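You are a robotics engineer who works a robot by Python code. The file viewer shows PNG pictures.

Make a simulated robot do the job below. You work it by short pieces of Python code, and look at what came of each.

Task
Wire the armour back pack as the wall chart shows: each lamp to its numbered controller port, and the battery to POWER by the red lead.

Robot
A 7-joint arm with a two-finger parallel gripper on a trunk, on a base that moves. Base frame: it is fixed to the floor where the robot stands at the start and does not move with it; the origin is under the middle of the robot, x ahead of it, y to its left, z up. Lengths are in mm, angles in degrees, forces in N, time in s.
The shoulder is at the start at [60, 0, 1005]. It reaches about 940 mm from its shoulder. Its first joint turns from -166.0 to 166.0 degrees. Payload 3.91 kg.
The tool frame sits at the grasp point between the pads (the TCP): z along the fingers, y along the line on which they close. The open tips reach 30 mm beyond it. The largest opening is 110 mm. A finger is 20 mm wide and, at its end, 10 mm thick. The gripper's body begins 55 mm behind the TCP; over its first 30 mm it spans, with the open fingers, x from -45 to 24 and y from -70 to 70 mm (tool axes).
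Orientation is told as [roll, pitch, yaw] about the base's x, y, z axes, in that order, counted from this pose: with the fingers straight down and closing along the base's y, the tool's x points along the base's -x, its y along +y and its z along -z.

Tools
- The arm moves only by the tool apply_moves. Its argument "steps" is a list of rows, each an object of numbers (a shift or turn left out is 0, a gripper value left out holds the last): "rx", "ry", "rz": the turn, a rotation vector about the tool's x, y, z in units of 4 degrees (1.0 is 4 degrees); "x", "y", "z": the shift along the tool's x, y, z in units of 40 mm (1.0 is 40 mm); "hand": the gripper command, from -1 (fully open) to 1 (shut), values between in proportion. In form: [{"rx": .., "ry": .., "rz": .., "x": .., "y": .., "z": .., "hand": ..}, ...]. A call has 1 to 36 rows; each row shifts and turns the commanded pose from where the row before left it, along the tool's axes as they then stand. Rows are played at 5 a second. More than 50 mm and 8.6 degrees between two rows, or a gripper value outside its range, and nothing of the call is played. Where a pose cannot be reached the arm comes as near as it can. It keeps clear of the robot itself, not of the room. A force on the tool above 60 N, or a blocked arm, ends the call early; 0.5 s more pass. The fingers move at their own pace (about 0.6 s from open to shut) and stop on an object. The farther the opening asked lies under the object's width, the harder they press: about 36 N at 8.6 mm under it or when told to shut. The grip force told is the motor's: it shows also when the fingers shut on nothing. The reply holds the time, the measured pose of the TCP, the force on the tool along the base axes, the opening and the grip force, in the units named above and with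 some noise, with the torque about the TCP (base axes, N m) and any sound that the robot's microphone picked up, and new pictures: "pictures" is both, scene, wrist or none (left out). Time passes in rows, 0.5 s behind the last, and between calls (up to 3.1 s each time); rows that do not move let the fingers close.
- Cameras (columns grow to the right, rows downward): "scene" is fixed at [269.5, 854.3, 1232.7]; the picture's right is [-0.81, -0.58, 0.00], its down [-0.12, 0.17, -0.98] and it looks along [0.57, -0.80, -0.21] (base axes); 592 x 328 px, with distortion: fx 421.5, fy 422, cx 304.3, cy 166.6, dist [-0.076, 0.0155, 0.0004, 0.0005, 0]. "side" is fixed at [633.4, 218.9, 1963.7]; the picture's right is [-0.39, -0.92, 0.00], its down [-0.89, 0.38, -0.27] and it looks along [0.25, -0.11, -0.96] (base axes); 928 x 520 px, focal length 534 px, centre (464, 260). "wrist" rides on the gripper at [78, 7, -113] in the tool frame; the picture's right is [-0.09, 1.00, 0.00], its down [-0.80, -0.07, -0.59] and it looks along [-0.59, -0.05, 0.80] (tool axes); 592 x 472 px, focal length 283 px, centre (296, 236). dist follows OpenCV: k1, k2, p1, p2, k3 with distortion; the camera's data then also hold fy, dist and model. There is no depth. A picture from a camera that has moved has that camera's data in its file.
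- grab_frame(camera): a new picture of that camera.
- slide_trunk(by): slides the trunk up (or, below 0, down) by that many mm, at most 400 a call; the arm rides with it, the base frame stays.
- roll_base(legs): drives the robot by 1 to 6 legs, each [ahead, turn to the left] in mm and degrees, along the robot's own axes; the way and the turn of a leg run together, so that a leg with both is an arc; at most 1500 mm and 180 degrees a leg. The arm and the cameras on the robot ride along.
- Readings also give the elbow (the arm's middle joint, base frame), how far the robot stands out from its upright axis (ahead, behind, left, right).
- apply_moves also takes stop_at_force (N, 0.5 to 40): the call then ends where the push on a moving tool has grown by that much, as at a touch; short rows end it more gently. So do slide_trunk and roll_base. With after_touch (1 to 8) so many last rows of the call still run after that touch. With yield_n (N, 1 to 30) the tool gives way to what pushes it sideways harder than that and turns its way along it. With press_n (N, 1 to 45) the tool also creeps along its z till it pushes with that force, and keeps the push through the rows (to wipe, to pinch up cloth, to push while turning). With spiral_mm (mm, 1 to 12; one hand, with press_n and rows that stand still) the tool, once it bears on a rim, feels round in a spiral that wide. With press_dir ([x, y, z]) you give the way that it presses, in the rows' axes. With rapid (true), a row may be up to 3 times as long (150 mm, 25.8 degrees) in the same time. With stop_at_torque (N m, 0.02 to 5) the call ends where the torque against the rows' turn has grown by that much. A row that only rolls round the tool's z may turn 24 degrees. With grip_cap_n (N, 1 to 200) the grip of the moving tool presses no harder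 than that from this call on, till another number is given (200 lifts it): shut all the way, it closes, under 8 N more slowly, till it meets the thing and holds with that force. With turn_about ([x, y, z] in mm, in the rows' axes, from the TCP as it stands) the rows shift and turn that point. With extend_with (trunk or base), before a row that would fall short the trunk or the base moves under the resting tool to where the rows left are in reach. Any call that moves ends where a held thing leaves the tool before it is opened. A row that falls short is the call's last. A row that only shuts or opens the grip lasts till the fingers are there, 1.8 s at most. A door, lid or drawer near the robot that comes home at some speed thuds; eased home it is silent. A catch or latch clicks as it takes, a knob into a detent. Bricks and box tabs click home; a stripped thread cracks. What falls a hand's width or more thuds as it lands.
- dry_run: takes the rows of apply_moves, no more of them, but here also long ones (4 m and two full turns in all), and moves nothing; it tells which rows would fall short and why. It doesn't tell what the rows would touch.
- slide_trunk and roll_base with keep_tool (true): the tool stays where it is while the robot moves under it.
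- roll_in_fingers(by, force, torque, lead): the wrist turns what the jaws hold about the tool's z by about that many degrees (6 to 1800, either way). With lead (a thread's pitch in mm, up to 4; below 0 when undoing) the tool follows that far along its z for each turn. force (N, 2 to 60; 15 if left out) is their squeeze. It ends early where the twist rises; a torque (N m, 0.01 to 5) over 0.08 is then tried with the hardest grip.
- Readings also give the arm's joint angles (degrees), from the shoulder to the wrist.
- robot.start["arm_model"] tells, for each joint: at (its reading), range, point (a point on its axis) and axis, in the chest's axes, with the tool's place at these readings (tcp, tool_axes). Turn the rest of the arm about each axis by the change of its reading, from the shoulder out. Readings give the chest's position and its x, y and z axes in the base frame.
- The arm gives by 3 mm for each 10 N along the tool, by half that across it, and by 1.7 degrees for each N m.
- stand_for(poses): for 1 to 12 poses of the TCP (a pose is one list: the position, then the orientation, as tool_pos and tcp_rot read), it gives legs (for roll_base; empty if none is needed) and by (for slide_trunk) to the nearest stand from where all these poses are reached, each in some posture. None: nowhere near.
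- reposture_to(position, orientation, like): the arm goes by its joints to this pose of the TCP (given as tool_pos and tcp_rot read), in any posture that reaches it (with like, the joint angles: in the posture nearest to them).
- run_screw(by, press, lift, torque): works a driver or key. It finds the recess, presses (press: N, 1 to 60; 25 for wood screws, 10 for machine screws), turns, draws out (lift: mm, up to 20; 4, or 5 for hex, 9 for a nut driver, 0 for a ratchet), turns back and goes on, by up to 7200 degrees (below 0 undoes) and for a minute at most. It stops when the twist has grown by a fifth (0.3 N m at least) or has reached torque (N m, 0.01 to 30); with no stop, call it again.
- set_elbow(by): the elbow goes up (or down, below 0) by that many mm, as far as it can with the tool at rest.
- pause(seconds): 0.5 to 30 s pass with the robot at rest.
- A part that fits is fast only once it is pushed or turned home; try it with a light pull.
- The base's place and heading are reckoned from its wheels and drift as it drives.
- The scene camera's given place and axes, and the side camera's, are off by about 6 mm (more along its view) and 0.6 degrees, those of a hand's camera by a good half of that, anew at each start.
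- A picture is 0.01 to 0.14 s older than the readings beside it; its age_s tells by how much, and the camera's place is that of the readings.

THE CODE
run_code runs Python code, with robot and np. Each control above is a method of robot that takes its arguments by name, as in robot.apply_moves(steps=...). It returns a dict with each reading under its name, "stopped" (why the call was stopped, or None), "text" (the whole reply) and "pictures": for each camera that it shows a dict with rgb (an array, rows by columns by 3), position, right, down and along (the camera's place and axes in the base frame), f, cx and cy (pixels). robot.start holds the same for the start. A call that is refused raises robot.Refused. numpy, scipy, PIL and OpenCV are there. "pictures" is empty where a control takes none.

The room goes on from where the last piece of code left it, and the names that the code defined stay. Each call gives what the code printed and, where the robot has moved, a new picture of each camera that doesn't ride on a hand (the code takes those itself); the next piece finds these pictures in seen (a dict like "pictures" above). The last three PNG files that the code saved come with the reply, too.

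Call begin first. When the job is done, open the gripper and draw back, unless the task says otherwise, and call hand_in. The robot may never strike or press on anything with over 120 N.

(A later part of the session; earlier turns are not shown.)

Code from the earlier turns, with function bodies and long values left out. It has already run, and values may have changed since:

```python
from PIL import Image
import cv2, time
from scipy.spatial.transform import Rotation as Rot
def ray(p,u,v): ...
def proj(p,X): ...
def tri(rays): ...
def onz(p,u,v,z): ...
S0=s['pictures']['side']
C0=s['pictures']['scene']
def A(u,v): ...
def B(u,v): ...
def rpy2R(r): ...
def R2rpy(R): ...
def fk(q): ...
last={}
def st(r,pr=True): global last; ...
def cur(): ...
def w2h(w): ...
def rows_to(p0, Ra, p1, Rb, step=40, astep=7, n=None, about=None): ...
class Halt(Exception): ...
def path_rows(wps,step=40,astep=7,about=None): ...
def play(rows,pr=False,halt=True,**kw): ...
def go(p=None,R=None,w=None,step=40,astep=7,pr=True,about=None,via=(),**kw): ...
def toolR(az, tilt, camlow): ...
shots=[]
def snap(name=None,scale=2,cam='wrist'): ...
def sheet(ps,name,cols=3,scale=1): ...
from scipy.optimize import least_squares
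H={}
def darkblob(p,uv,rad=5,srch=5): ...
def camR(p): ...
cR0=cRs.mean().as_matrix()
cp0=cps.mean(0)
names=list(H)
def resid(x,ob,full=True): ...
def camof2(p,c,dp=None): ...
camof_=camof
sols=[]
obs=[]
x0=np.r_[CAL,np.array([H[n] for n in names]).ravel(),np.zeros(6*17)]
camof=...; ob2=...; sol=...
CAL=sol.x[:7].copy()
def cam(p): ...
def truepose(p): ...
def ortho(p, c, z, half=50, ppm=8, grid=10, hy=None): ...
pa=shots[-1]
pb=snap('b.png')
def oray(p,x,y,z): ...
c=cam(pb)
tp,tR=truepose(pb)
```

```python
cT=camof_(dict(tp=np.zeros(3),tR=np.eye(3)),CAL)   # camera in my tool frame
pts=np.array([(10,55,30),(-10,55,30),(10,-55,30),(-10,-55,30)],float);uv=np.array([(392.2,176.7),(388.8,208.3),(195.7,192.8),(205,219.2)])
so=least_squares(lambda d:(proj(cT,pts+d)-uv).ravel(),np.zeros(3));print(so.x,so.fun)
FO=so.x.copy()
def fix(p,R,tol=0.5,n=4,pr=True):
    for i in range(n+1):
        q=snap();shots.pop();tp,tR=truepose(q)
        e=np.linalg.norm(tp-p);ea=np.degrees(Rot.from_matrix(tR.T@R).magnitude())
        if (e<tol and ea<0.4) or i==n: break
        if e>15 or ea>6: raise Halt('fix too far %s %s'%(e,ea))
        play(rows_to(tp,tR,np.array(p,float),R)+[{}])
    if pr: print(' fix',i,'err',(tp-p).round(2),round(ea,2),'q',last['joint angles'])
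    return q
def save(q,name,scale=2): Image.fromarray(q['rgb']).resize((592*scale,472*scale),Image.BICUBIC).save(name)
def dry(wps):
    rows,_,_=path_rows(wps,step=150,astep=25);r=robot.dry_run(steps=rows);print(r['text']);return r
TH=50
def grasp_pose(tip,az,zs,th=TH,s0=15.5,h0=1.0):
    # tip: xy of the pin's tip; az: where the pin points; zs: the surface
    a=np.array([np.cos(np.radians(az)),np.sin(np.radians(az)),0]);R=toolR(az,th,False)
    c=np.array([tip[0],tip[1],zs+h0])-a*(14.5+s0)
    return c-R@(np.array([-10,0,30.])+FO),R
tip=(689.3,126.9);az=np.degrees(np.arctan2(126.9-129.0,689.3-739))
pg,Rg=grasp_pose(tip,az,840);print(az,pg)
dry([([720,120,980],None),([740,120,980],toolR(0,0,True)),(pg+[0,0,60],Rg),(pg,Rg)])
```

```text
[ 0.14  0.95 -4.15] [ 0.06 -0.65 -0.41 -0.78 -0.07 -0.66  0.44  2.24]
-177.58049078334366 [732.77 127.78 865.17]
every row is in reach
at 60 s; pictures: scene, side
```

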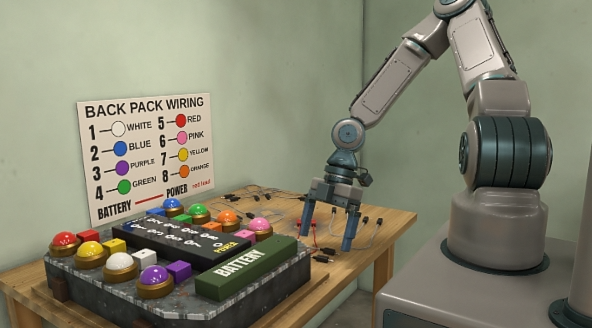

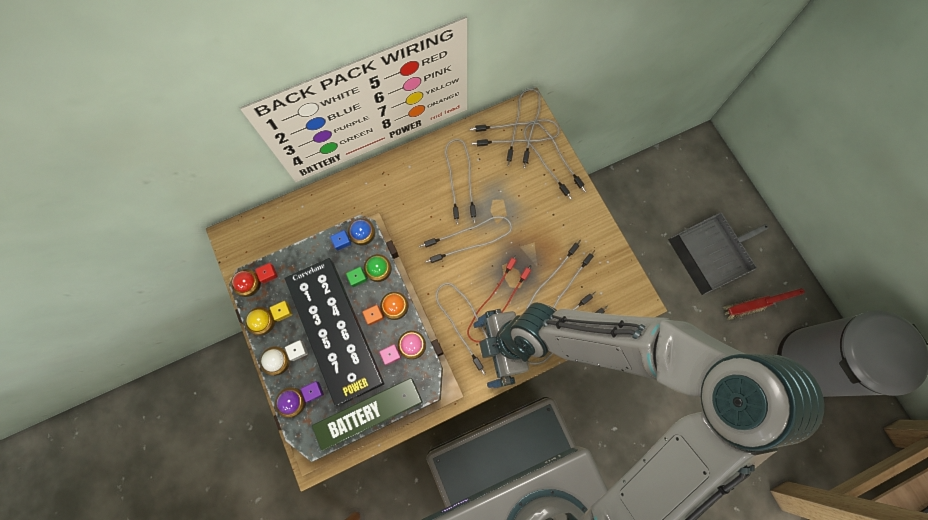

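```python
go([720,120,980],None,w=26);go(pg+[0,0,60],Rg,via=[([740,120,980],toolR(0,0,True))])
go(pg+[0,0,25],Rg);q=fix(pg+[0,0,25],Rg)
def crop(q,u0=196,u1=396,v0=120,v1=290,k=5): return cv2.resize(q['rgb'][v0:v1,u0:u1],None,fx=k,fy=k,interpolation=cv2.INTER_CUBIC)
save(q,'a.png');Image.fromarray(ortho(q,(715,140),846,40,10)).save('b.png')
```

```text
t 60.6 pos [719.9, 119.7, 978.0] rot [-0.1, -20.0, 79.7] F [0.2, -0.5, -0.9] w 26.0 g 0.0 q [81.6, 42.8, 74.8, 133.2, -35.0, 38.7, -61.8]  
t 65.0 pos [734.1, 128.0, 925.5] rot [0.0, 50.3, 2.5] F [-0.9, -0.8, -0.8] w 26.0 g 0.0 q [28.4, 52.1, 31.6, 101.7, -22.1, 86.0, 15.7]  
t 65.7 pos [732.9, 129.6, 890.9] rot [0.4, 49.9, 2.7] F [0.4, -0.1, 0.8] w 26.0 g 0.1 q [28.1, 56.2, 31.0, 101.1, -24.1, 82.8, 16.7]  
 fix 4 err [-0.91  1.18 -0.66] 0.27 q [28.2, 56.1, 30.8, 101.3, -24.2, 82.6, 16.5]
at 69 s; pictures: scene, side, a.png, b.png
```

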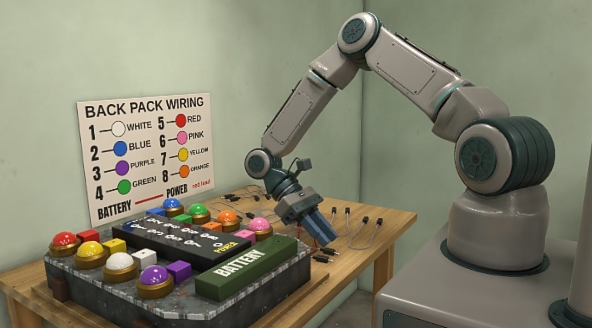

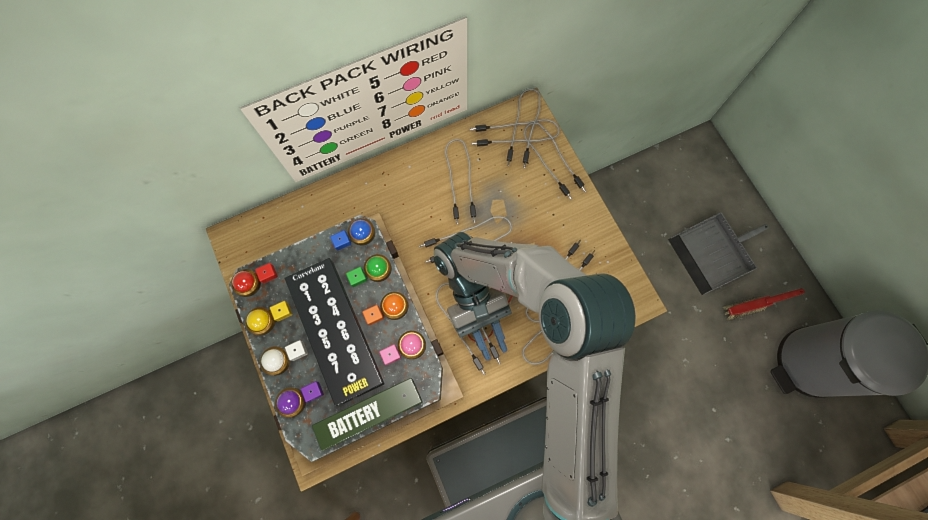

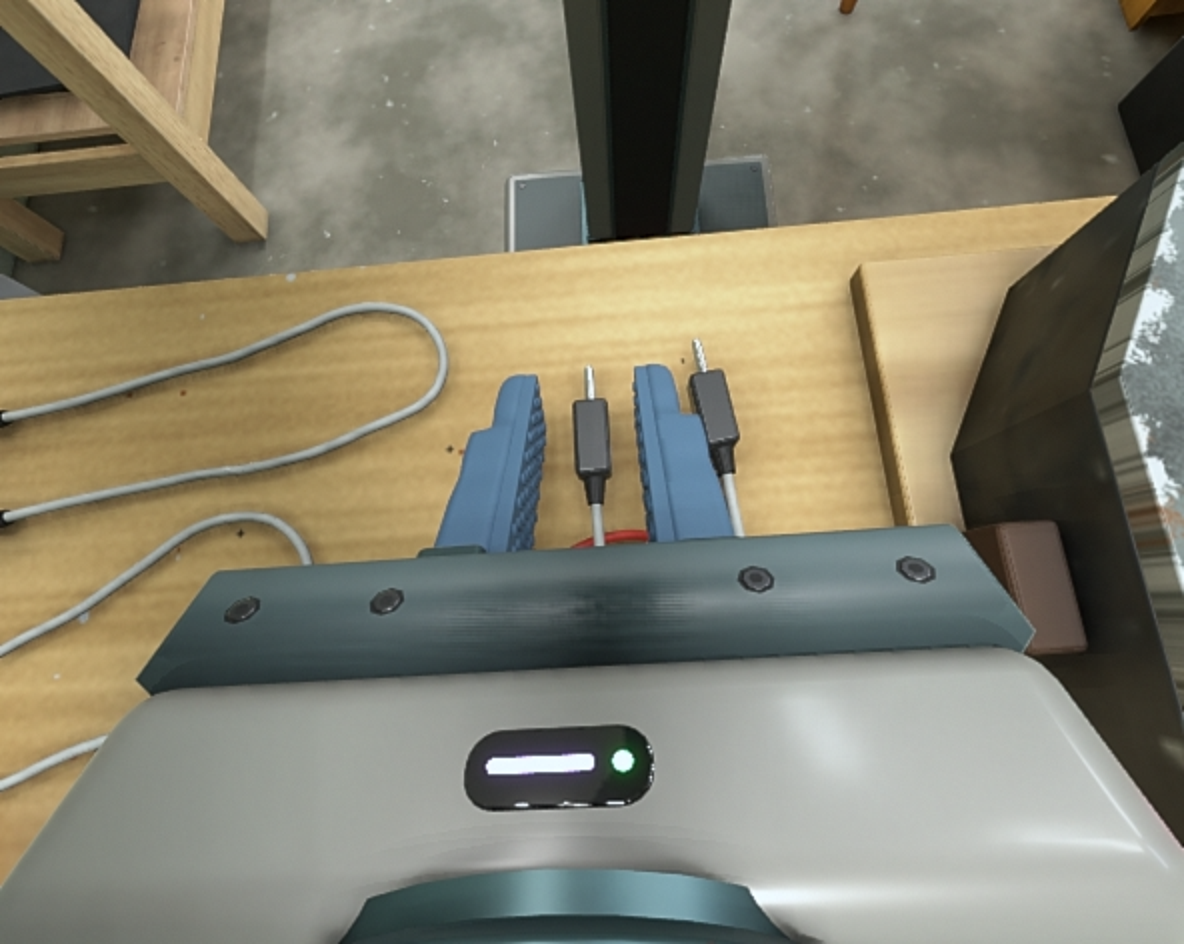

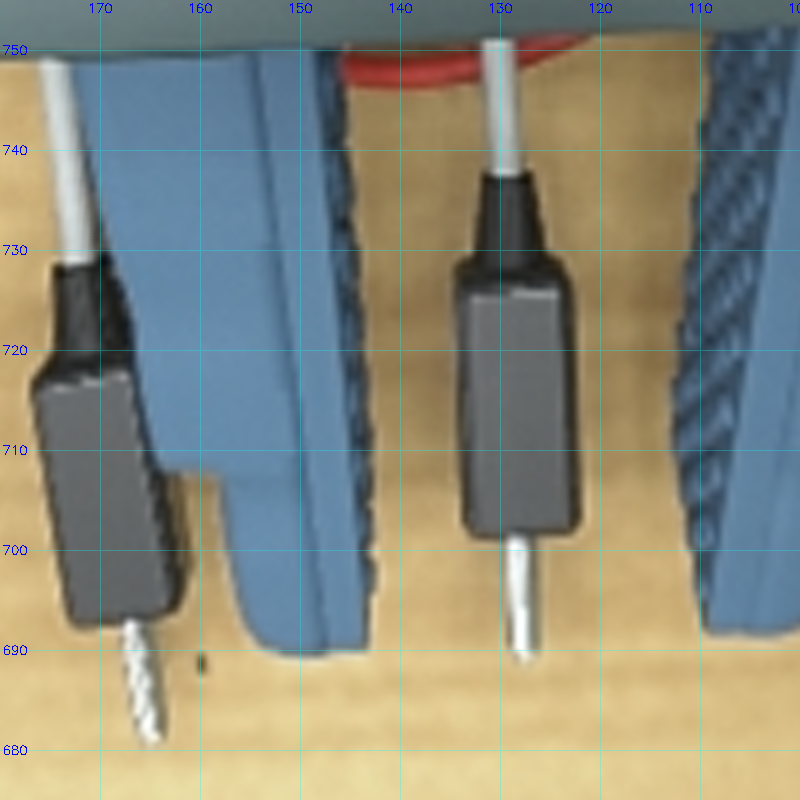

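```python
def tpose():
    q=snap();shots.pop();return truepose(q)
def shift(d,n=1,hold=0,**kw):
    _,R=cur();v=R.T@np.array(d,float)/40/n
    return play([dict(x=float(v[0]),y=float(v[1]),z=float(v[2])) for i in range(n)]+[{}]*hold,**kw)
p0,Ra=tpose()
for d in [(0,0,0),(0,0,0),(0,.5,0),(0,.5,0),(0,.5,0),(0,.5,0),(0,-.5,0),(0,-.5,0),(0,-.5,0),(0,-.5,0),(1,0,0),(1,0,0),(-1,0,0),(-1,0,0),(0,0,3),(0,0,-3)]:
    shift(d);a=cur()[0];p,R=tpose();print(d,(p-p0).round(2),(a-p0).round(2),(cur()[0]-p0).round(2),np.degrees(Rot.from_matrix(R@Ra.T).as_rotvec()).round(2))
```

```text
(0, 0, 0) [-0.01 -0.    0.  ] [ 0.26 -1.35 -0.62] [ 0.26 -1.35 -0.62] [-0.  0. -0.]
(0, 0, 0) [-0.01 -0.    0.  ] [ 0.26 -1.35 -0.62] [ 0.26 -1.35 -0.62] [-0.    0.01 -0.  ]
(0, 0.5, 0) [-0.01 -0.    0.  ] [ 0.26 -1.35 -0.62] [ 0.26 -1.35 -0.62] [0.   0.01 0.  ]
(0, 0.5, 0) [-0.01 -0.    0.  ] [ 0.26 -1.35 -0.62] [ 0.26 -1.35 -0.62] [-0.  0. -0.]
(0, 0.5, 0) [ 0.1  -1.36  0.82] [-0.44  0.85  1.38] [-0.34  0.95  1.38] [0.07 0.05 0.04]
(0, 0.5, 0) [-0.27  1.58  1.4 ] [1.86 0.25 1.68] [1.76 0.35 1.68] [0.17 0.03 0.02]
(0, -0.5, 0) [-0.99 -0.4   1.5 ] [ 0.26 -0.65  1.28] [ 0.26 -0.75  1.38] [ 0.01 -0.    0.04]
(0, -0.5, 0) [-1.16 -0.03  1.09] [-0.54 -0.95 -0.02] [-0.54 -1.05 -0.02] [0.18 0.03 0.06]
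(0, -0.5, 0) [-0.7  -0.38  1.09] [-0.14 -1.95  0.38] [-0.24 -2.05  0.38] [ 0.04 -0.   -0.05]
(0, -0.5, 0) [-0.89 -1.46  1.09] [-0.94 -1.85  1.58] [-0.84 -1.95  1.68] [0.08 0.   0.05]
(1, 0, 0) [ 0.93 -2.07  0.65] [ 0.76 -2.05  1.38] [ 0.66 -2.15  1.28] [ 0.1  -0.05 -0.  ]
(1, 0, 0) [ 1.25 -1.85  0.76] [ 2.26 -2.45 -0.42] [ 2.26 -2.45 -0.42] [ 0.16 -0.02  0.03]
(-1, 0, 0) [ 0.82 -2.76  1.05] [ 0.26 -2.15  0.38] [ 0.36 -2.25  0.48] [ 0.16 -0.05  0.04]
(-1, 0, 0) [-0.87 -1.68 -1.32] [-0.14 -1.25 -1.42] [-0.14 -1.45 -1.42] [ 0.01 -0.19 -0.  ]
(0, 0, 3) [-0.34 -0.83  3.87] [-0.94 -1.35  3.08] [-0.94 -1.35  3.08] [ 0.12 -0.03 -0.  ]
(0, 0, -3) [-0.24 -2.23 -0.13] [ 1.16 -2.35 -0.52] [ 1.16 -2.35 -0.52] [ 0.07 -0.03 -0.03]
at 81 s; pictures: scene, side
```

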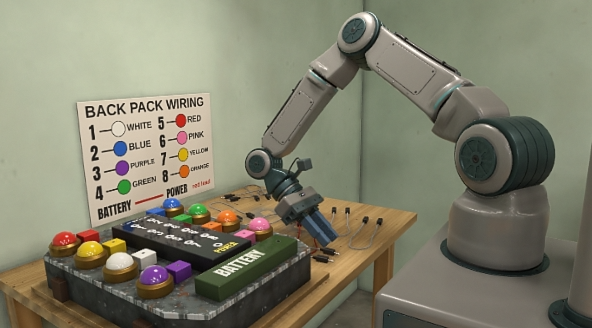

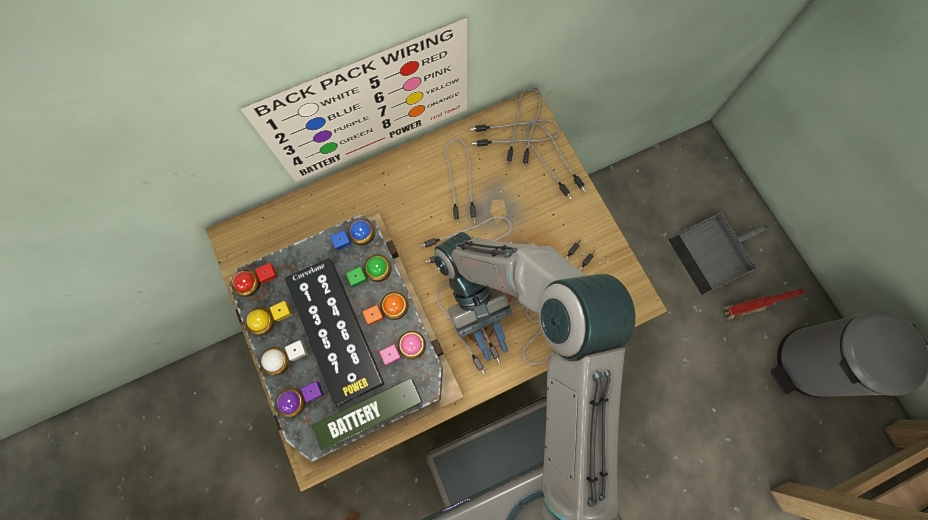

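```python
q=fix(pg+[0,0,10],Rg,tol=1.0) if False else None
go(pg+[0,0,9],Rg);fix(pg+[0,0,9],Rg,tol=1.0)
r=shift((0,0,-14),n=10,stop_at_force=3,halt=False);print(r['text'])
q=snap();tp,tR=truepose(q);print(tp-pg,tp+tR@(np.array([-10,0,30.])+FO))
r=robot.pause(seconds=0.6);print(r['force'])
Image.fromarray(crop(q)).save('a.png')
```

```text
t 82.0 pos [730.9, 129.0, 873.5] rot [-0.1, 50.3, 2.1] F [0.7, -0.2, 0.6] w 26.0 g 0.0 q [27.3, 58.0, 29.7, 100.6, -24.4, 81.7, 16.9]  
 fix 4 err [ 0.17 -0.86 -0.8 ] 0.29 q [27.4, 58.2, 29.4, 100.1, -24.5, 81.8, 16.5]
t 87.7 pos [734.1, 126.7, 866.1] rot [-0.1, 50.2, 2.2] F [0.1, -1.0, 0.7] w 26.0 g 0.0 q [27.7, 59.4, 30.0, 99.6, -25.4, 81.6, 17.2] STOP stopped in row 7: the force on the tool changed by as much as was asked; the commanded pose now lies on the row's line, as far along as the tool got
time: 87.7
tool_pos: [734.1, 126.7, 866.1]
tcp_rot: [-0.1, 50.2, 2.2]
force: [0.1, -1.0, 0.7]
torque: [0.03, 0.02, 0.01]
gripper_width: 26.0
grip_force: 0.0
joint angles: [27.7, 59.4, 30.0, 99.6, -25.4, 81.6, 17.2]
elbow: [688.7, 38.3, 1274.2]
joints allow a turn about the tool's z of: [240.0, -220.0]
trunk travel left (down, up): [-551.0, 59.0]
robot x, y, heading: [318.3, 174.5, 1.0]
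stands out: [637.0, 257.0, 258.0, 258.0]
chest position: [315.1, 173.2, 1106.1]
chest axes: [[0.9998, 0.019, 0.0], [-0.019, 0.9998, 0.0], [0.0, 0.0, 1.0]]
stopped in row 7: the force on the tool changed by as much as was asked; the commanded pose now lies on the row's line, as far along as the tool got
[ 0.22 -0.35  1.94] [719.38 127.81 843.01]
[-0.5, 0.4, 1.5]
at 89 s; pictures: scene, side, a.png
```

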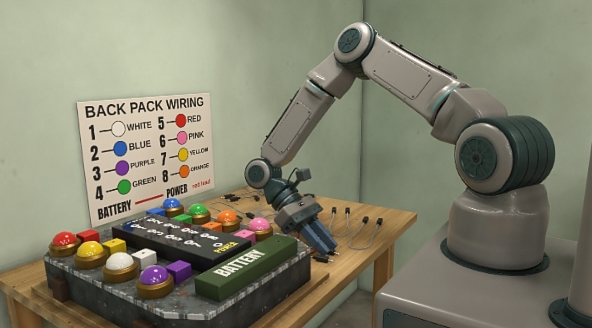

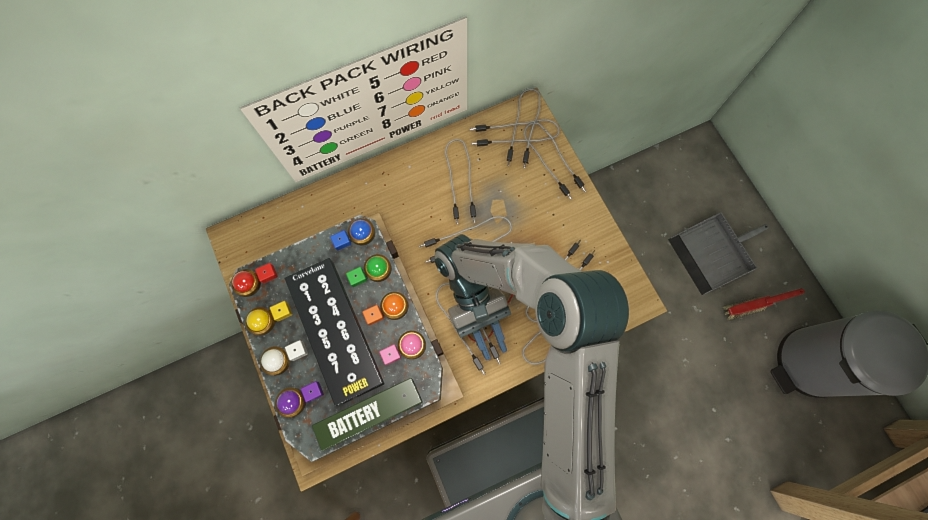

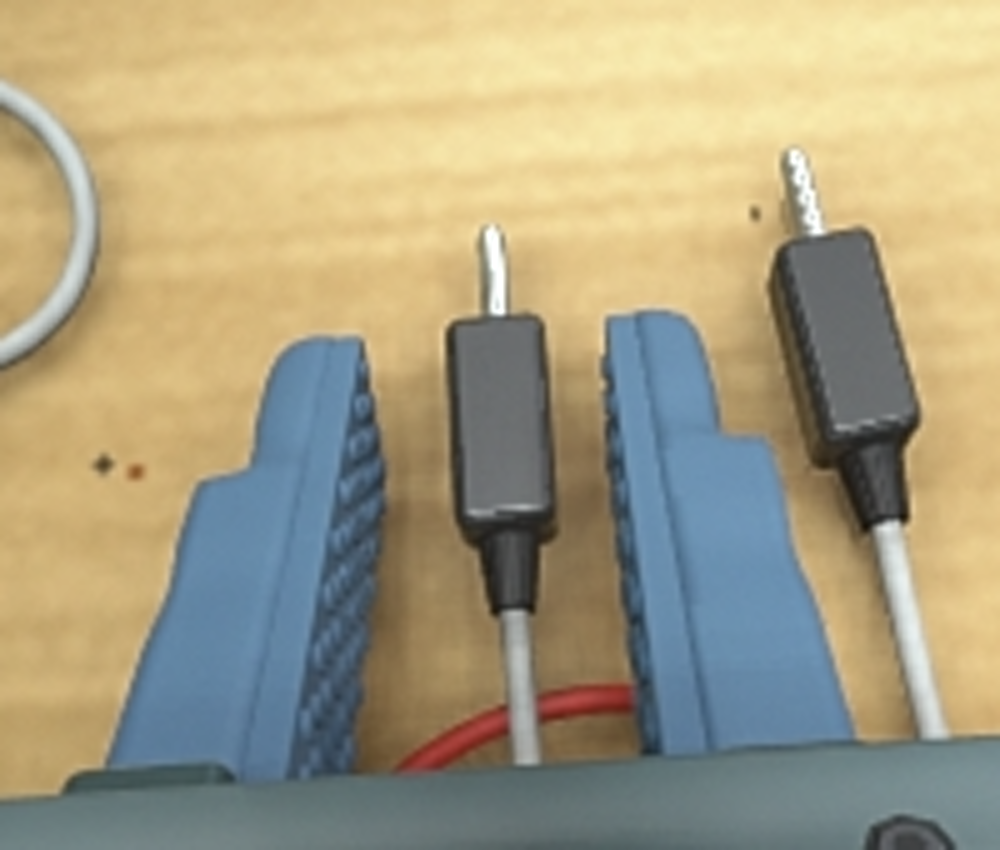

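```python
pts=np.array([(10,55,30),(-10,55,30),(10,-55,30),(-10,-55,30),(10,13,30),(10,-13,30)],float)
uv=np.array([(392.2,176.7),(388.8,208.3),(195.7,192.8),(205,219.2),(196+608/5-.5,120+316/5-.5),(196+362/5-.5,120+338/5-.5)])
so=least_squares(lambda d:(proj(cT,pts+d[:3]+np.c_[np.sign(pts[:,0])*d[4],np.sign(pts[:,1])*d[3],0*pts[:,0]])-uv).ravel(),np.zeros(5));print(so.x,so.fun)
F2=so.x[:3]
print('fw corner',tp+tR@(np.array([10,0,30.])+F2),'low corner',tp+tR@(np.array([-10,0,30.])+F2))
c=cam(q)
print('front top',onz(c,196+495/5-.5,120+316/5-.5,852),'tip',onz(c,196+490/5-.5,120+224/5-.5,846),'rear top',onz(c,196+505/5-.5,120+520/5-.5,852),'boot',onz(c,196+514/5-.5,120+610/5-.5,846))
```

```text
[-1.23  0.85 -1.61  1.04 -0.28] [ 0.16  0.03 -0.15 -1.52  0.09 -0.01  0.16  1.56 -0.11  0.19 -0.15 -0.19]
fw corner [705.53 127.17 855.72] low corner [718.31 127.66 840.33]
front top [702.83 128.24 852.  ] tip [687.86 127.44 846.  ] rear top [727.58 128.96 852.  ] boot [736.61 129.43 846.  ]
at 89 s; pictures: none, as the robot has not moved
```

```python
FO=F2.copy()
def grip(w,pr=True,**kw): 
    return play([{'hand':w2h(w)},{}],pr=pr,**kw)
tp0,tR0=tp.copy(),tR.copy()
grip(0);q1=snap()
go(cur()[0]+[0,0,60],None,step=15);q2=snap()
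G=dict(tip=tR0.T@(np.array([687.86,127.44,846])-tp0),a=np.array([np.cos(np.radians(TH)),0,np.sin(np.radians(TH))]));print(G)
sheet([crop(q1,k=4),crop(q2,k=4)],'a.png',2)
```

```text
t 89.4 pos [733.6, 126.4, 866.4] rot [0.0, 50.0, 2.3] F [0.7, -0.4, 0.6] w 10.4 g 35.7 q [27.8, 59.3, 30.0, 99.9, -25.4, 81.3, 17.2]  
t 90.9 pos [734.4, 127.6, 926.4] rot [0.1, 50.0, 2.3] F [0.3, 0.1, 0.5] w 10.4 g 36.3 q [28.9, 52.1, 31.7, 101.7, -22.2, 85.9, 15.6]  
{'tip': array([12.57,  1.83, 48.18]), 'a': array([0.64, 0.  , 0.77])}
at 91 s; pictures: scene, side, a.png
```

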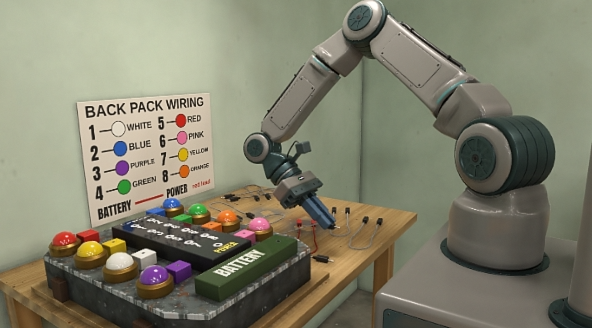

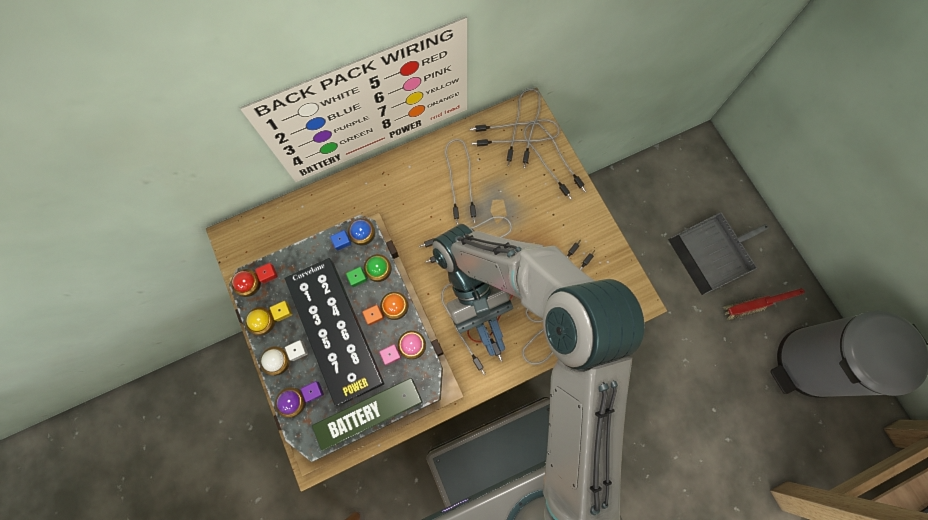

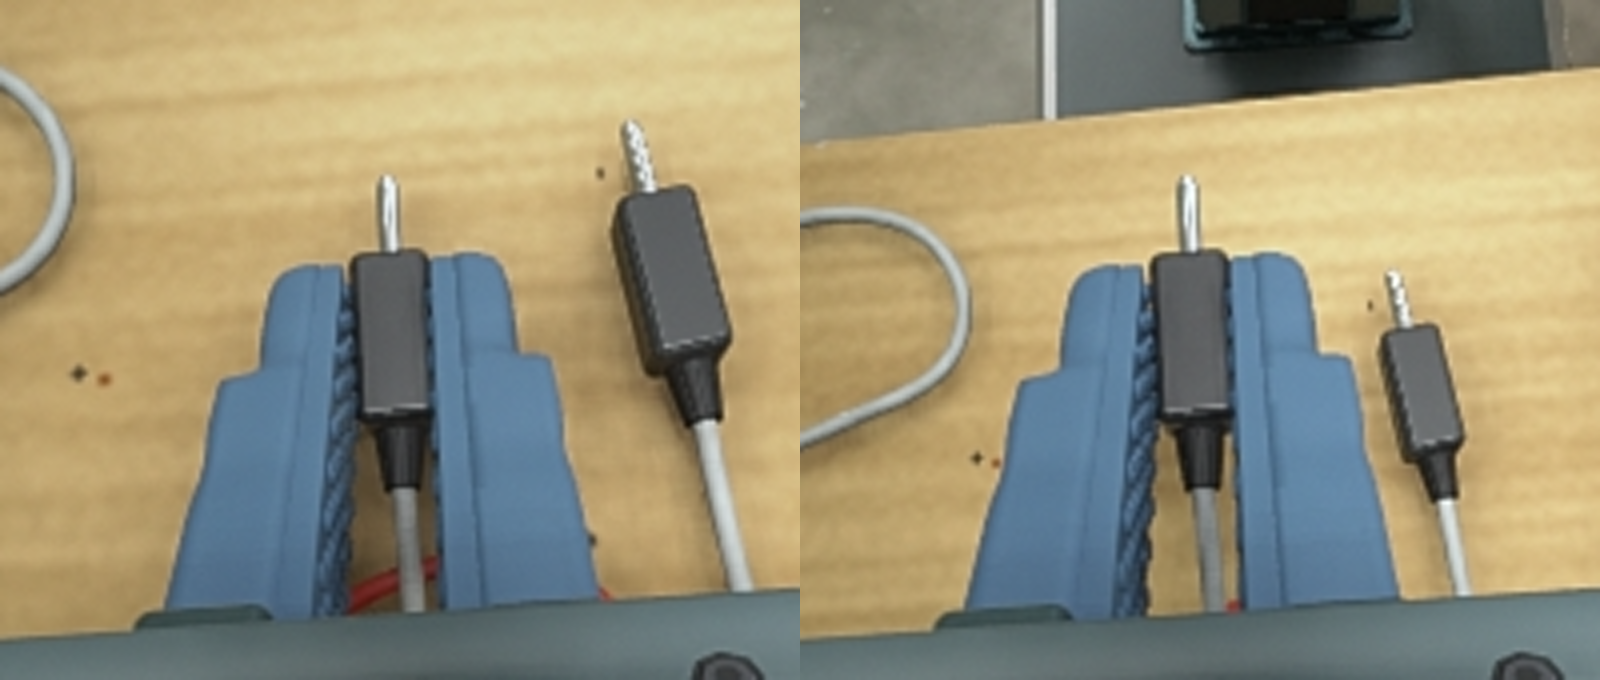

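```python
def scene(name=None,box=(0,0,592,328),k=3,c='scene'):
    p=robot.grab_frame(camera=c)['pictures'][c]
    im=cv2.resize(p['rgb'][box[1]:box[3],box[0]:box[2]],None,fx=k,fy=k,interpolation=cv2.INTER_CUBIC)
    if name: Image.fromarray(im).save(name)
    return im,p
ims=[]
for z in (1000,1080,1160,1260):
    go([750,140,z],toolR(182,40 if z>1100 else 50,False),step=15);ims.append(scene(None,(220,0,400,300),2.6)[0])
sheet(ims,'a.png',4)
```

```text
t 92.8 pos [750.3, 139.4, 1002.6] rot [0.0, 50.0, 2.3] F [-1.0, -0.6, 0.5] w 10.4 g 36.0 q [28.9, 45.4, 34.8, 98.7, -18.1, 94.8, 14.9]  
t 94.7 pos [749.5, 140.5, 1075.5] rot [0.2, 49.9, 1.9] F [0.1, 0.7, -0.6] w 10.4 g 36.4 q [30.6, 38.2, 37.2, 96.7, -14.6, 102.8, 13.5]  
  off by 4.6 mm 0.3 deg
t 96.5 pos [750.9, 137.7, 1161.6] rot [0.0, 40.4, 2.1] F [0.7, -0.2, -0.9] w 10.4 g 36.3 q [33.7, 26.6, 39.3, 94.5, -11.9, 105.4, 8.8]  
t 98.4 pos [749.9, 140.5, 1242.4] rot [-0.3, 39.9, 1.8] F [0.5, -1.7, -0.9] w 10.4 g 36.2 q [17.6, 19.7, 18.0, 86.0, -6.5, 115.3, 0.0]  
  off by 17.6 mm 0.3 deg
Traceback (most recent call last):
  File "code19", line 9, in <module>
    go([750,140,z],toolR(182,40 if z>1100 else 50,False),step=15);ims.append(scene(None,(220,0,400,300),2.6)[0])
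    ~~^^^^^^^^^^^^^^^^^^^^^^^^^^^^^^^^^^^^^^^^^^^^^^^^^^^^^^^^^^^
  File "code5", line 42, in go
    if (e>12 or ea>5) and not kw: raise Halt(r['text'])
                                  ^^^^^^^^^^^^^^^^^^^^^
Halt: time: 98.4
tool_pos: [749.9, 140.5, 1242.4]
tcp_rot: [-0.3, 39.9, 1.8]
force: [0.5, -1.7, -0.9]
torque: [0.0, 0.01, -0.02]
gripper_width: 10.4
grip_force: 36.2
joint angles: [17.6, 19.7, 18.0, 86.0, -6.5, 115.3, 0.0]
elbow: [534.3, 136.5, 1450.1]
out of reach, approached as far as the arm can: row 6 (row 6: joint 6 at its end (1 is at the shoulder); short by 3.0 mm and 0.0 degrees)
joints allow a turn about the tool's z of: [180.0, -170.0]
trunk travel left (down, up): [-551.0, 59.0]
robot x, y, heading: [318.3, 174.5, 1.0]
stands out: [621.0, 257.0, 258.0, 258.0]
chest position: [315.2, 171.9, 1106.7]
chest axes: [[0.9998, 0.0191, 0.0], [-0.0191, 0.9998, 0.0003], [0.0, -0.0003, 1.0]]
at 99 s; pictures: scene, side
```

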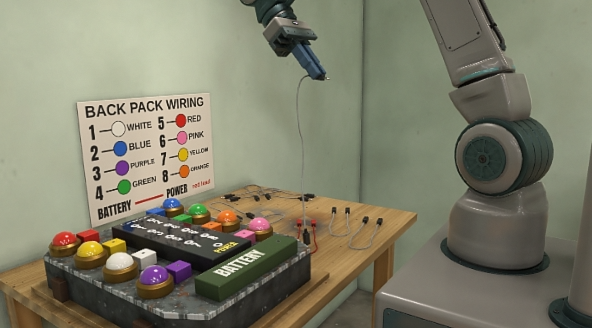

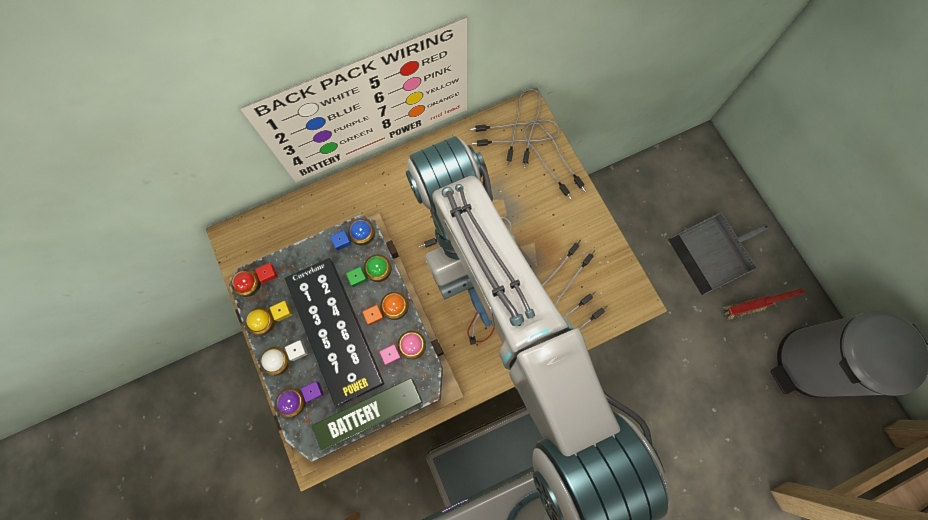

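```python
ims.append(scene(None,(220,0,400,300),2.6)[0])
go([760,140,1270],toolR(0,0,True),step=15,astep=4);robot.pause(seconds=2)
im,p=scene(None,(220,0,400,300),2.6);ims.append(im)
sheet([cv2.resize(i,None,fx=.8,fy=.8) for i in ims],'a.png',5)
q=snap('b.png',1)
```

```text
t 104.1 pos [760.0, 140.7, 1270.7] rot [0.1, -0.3, 0.1] F [-0.3, -0.1, 0.1] w 10.4 g 36.2 q [22.3, -0.8, 16.0, 98.7, 0.3, 81.8, -5.3]
at 106 s; pictures: scene, side, a.png, b.png
```

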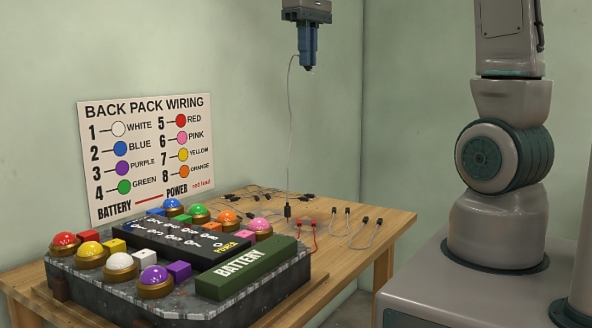

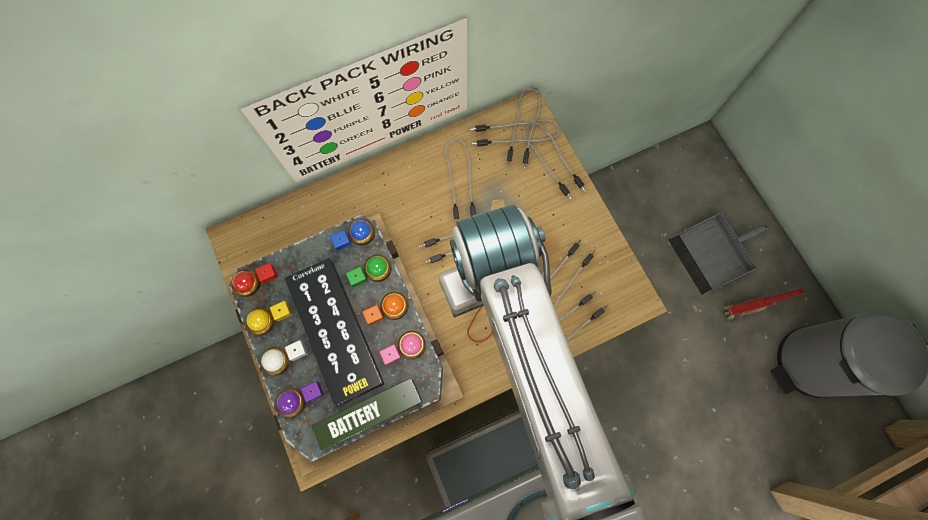

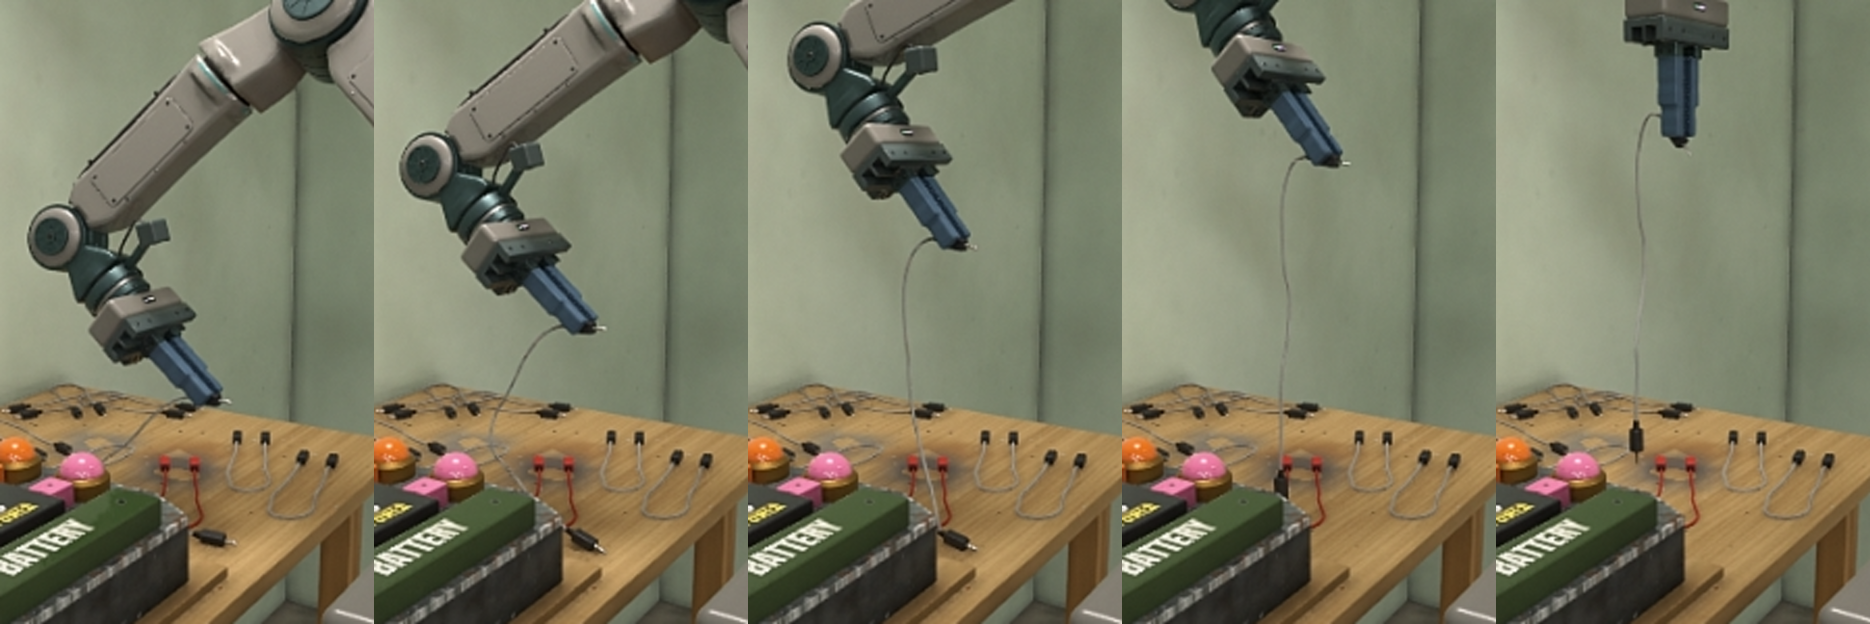

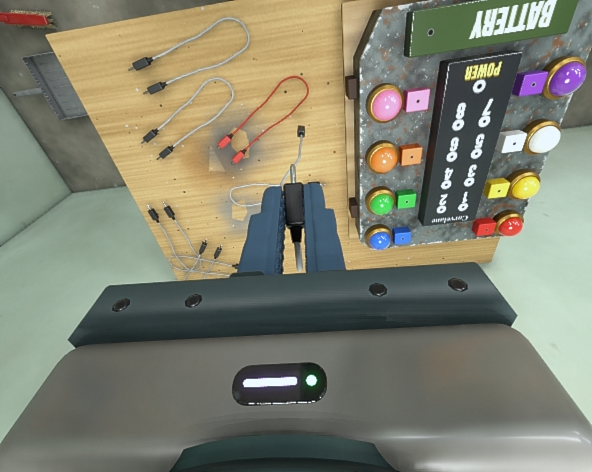

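```python
# calibrate the fixed cameras against the mapped holes
def fitcam(p,pairs):
    def mk(x):
        Rc=camR(p)@Rot.from_rotvec(np.radians(x[3:])).as_matrix();c={k:v for k,v in p.items() if k!='rgb'}
        c.update(position=p['position']+x[:3],right=Rc[:,0],down=Rc[:,1],along=Rc[:,2]);return c
    so=least_squares(lambda x:np.r_[np.array([proj(mk(x),X)-uv for X,uv in pairs]).ravel()/.4,x[:3]/8,x[3:]/.7],np.zeros(6));print(so.x,np.abs(so.fun).max());return mk(so.x)
Ah=lambda u,v:np.array(A(u,v))-.5;Bh=lambda u,v:np.array(B(u,v))-.5
SIDE=fitcam(S0,[(H[n],Ah(*uv)) for n,uv in dict(purple=(392,995),white=(344,870),yellow=(298,750),red=(254,636),batt=(672,1007),P=(515,951),pink=(629,883),orange=(577,763),green=(527,648),blue=(479,537),p1=(372,682),p2=(426,657),p7=(457,891),p8=(512,866)).items()]+[(np.array([715.5,128.2,847]),Ah(943,880)),(np.array([707.5,168,847]),Ah(894,910))])
SCN=fitcam(C0,[(H[n],Bh(*uv)) for n,uv in dict(purple=(716,774),white=(575,732),yellow=(456,685),red=(352,647),batt=(1112,685),P=(872,699),pink=(977,652),orange=(846,617),green=(729,588)).items()]+[(np.array([715.5,128.2,846.5]),Bh(1310,724)),(np.array([707.5,168,846.5]),Bh(1285,757))])
X,e=tri([ray(cam(q),301,131),ray(SCN,287.3,211)]);print(X,e,X-cur()[0])
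print(tri([ray(cam(q),301,131),ray(SCN,287.3,222)]))
st(robot.slide_trunk(by=45))
dry([([760,140,1370],None),([760,400,1370],None),([760,400,1330],None)])
```

```text
[-2.62  6.35 -1.8   0.04 -0.29 -0.17] 1.8846139616654511
[-4.76 10.57  0.04 -0.34  0.68  0.31] 2.4416129546042953
[813.06 146.35 926.74] [1.6718305891210157, 1.6718305891208913] [  52.86    5.65 -343.86]
(array([818.35, 144.68, 899.69]), [4.642196507050293, 4.642196507050203])
t 107.5 pos [758.7, 140.6, 1316.3] rot [0.1, -0.2, 0.1] F [1.5, 0.2, 0.4] w 10.4 g 35.6 q [22.2, -0.8, 15.8, 98.3, 0.3, 82.3, -5.3]  
every row is in reach
at 108 s; pictures: scene, side
```

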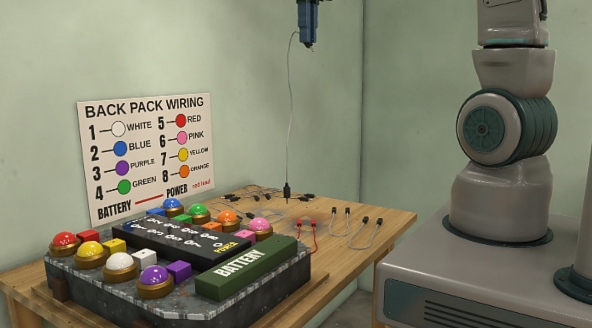

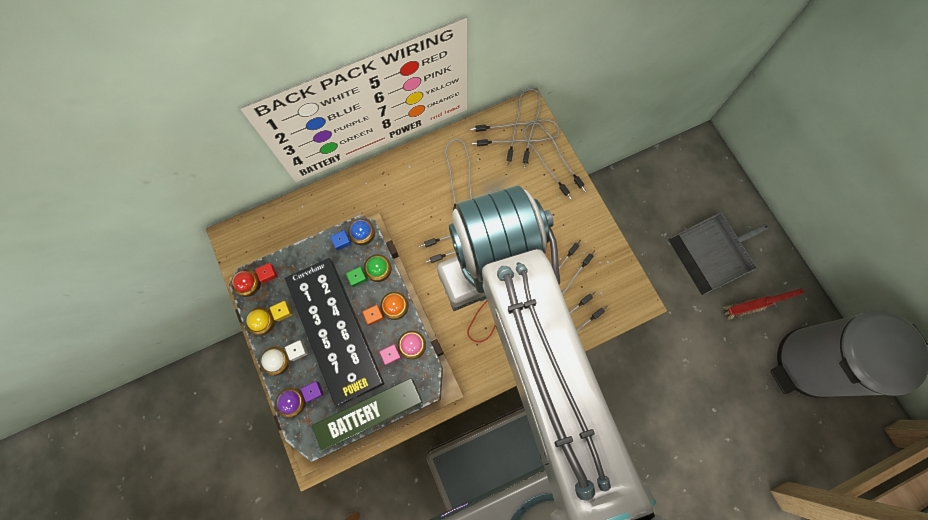

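```python
Rd=toolR(0,0,True)
go([760,140,1370],Rd,step=15,pr=False);go([735,398,1370],Rd,step=12,pr=False);go([735,398,1335],Rd,step=10);robot.pause(seconds=3)
ims=[];box=(100,100,300,290)
def look():
    q=snap();ims.append(np.vstack([cv2.resize(q['rgb'][60:250,196:396],None,fx=2,fy=2,interpolation=cv2.INTER_CUBIC),scene(None,box,2)[0]]));return q
look()
for p in [(735,398,1316),(775,398,1295),(830,398,1255)]:
    go(p,Rd,step=5);look()
sheet(ims,'a.png',4)
```

```text
off by 3.3 mm 0.3 deg
t 115.8 pos [735.5, 396.7, 1334.7] rot [0.4, 0.2, 0.1] F [-1.0, -1.1, -0.3] w 10.4 g 36.0 q [-0.5, 6.0, 33.2, 88.6, -2.9, 86.2, 34.8]  
t 120.5 pos [734.0, 397.9, 1314.1] rot [0.0, 0.0, 0.1] F [0.8, 0.1, -0.4] w 10.4 g 36.0 q [-0.8, 5.8, 33.2, 91.9, -3.3, 83.1, 35.3]  
t 123.3 pos [774.8, 398.4, 1296.7] rot [0.0, -0.1, 0.1] F [0.3, -0.4, 0.7] w 10.4 g 36.4 q [-1.5, 12.1, 32.3, 88.0, -6.6, 81.7, 35.3]  
t 127.2 pos [829.4, 397.3, 1254.0] rot [0.0, 0.1, -0.4] F [0.6, -0.2, -0.4] w 10.4 g 36.2 q [-1.2, 20.9, 32.6, 84.3, -11.4, 78.1, 36.1]
at 128 s; pictures: scene, side, a.png
```

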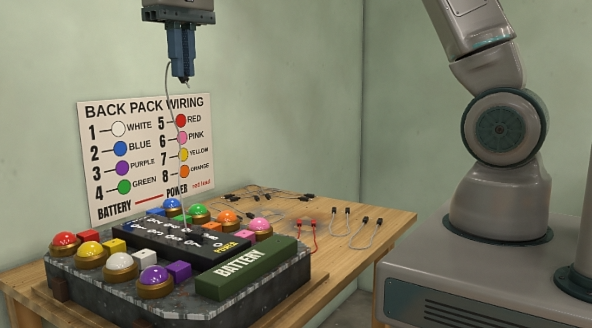

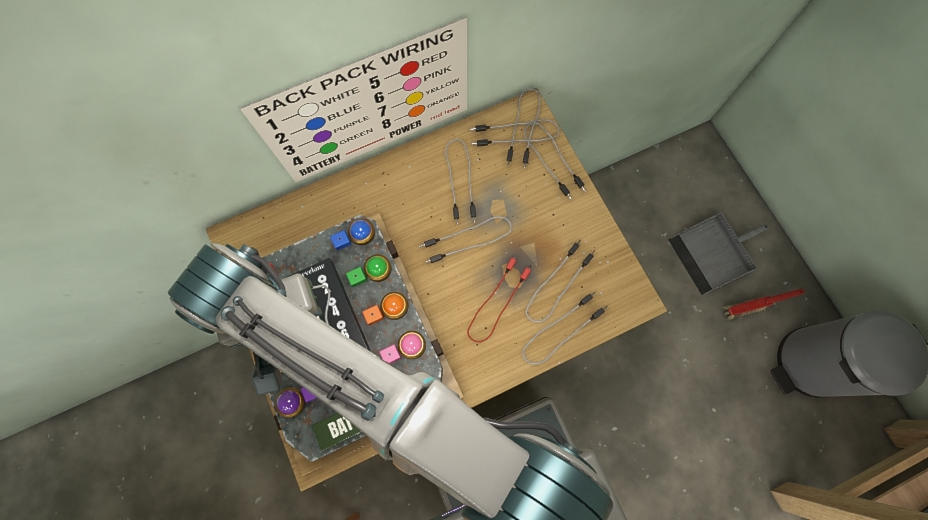

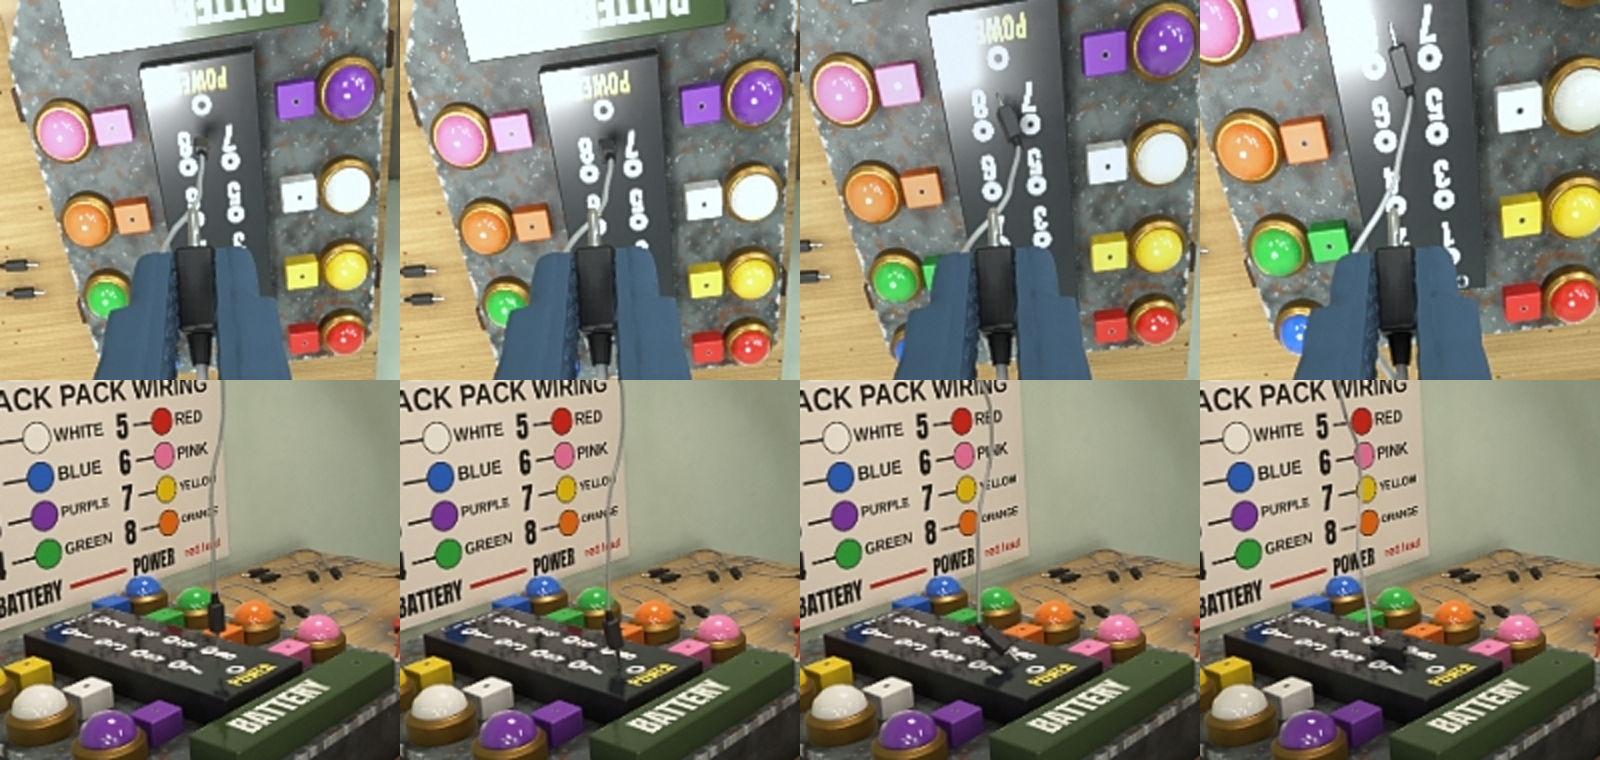

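```python
def tip_from_px(u,v,G):
    o,d=ray(cT,u,v);n=np.cross(G['a'],[0,1,0]);return o+d*((G['tip']-o)@n)/(d@n)
G['tip']=tip_from_px(292.3,163.5,G);print(G)
def ins_pose(name,az,h,G):
    a=G['a'];phi=np.degrees(np.arctan2(a[0],a[2]));R=toolR(az,phi,True)
    return H[name]+[0,0,h]-R@G['tip'],R
pi_,Ri=ins_pose('blue',70,25,G);print(pi_)
wps=[([900,385,1200],toolR(20,10,True)),([970,350,1100],toolR(50,28,True)),(pi_,Ri)]
dry(wps)
go(pi_,Ri,via=wps[:2],step=10,astep=3);q=fix(pi_,Ri,tol=1)
save(q,'a.png');scene('b.png',(40,60,320,300),4);
```

```text
{'tip': array([12.97,  1.12, 48.65]), 'a': array([0.64, 0.  , 0.77])}
[1030.12  312.37 1010.05]
every row is in reach
t 134.8 pos [1030.4, 311.6, 1009.8] rot [0.0, -39.7, 69.7] F [-0.6, -0.6, 0.3] w 10.4 g 35.6 q [31.4, 66.1, 58.7, 79.4, -22.5, 38.1, -57.0]  
 fix 4 err [-0.91  0.2  -0.55] 0.31 q [31.8, 66.0, 58.9, 80.0, -22.5, 37.4, -57.2]
at 139 s; pictures: scene, side, a.png, b.png
```

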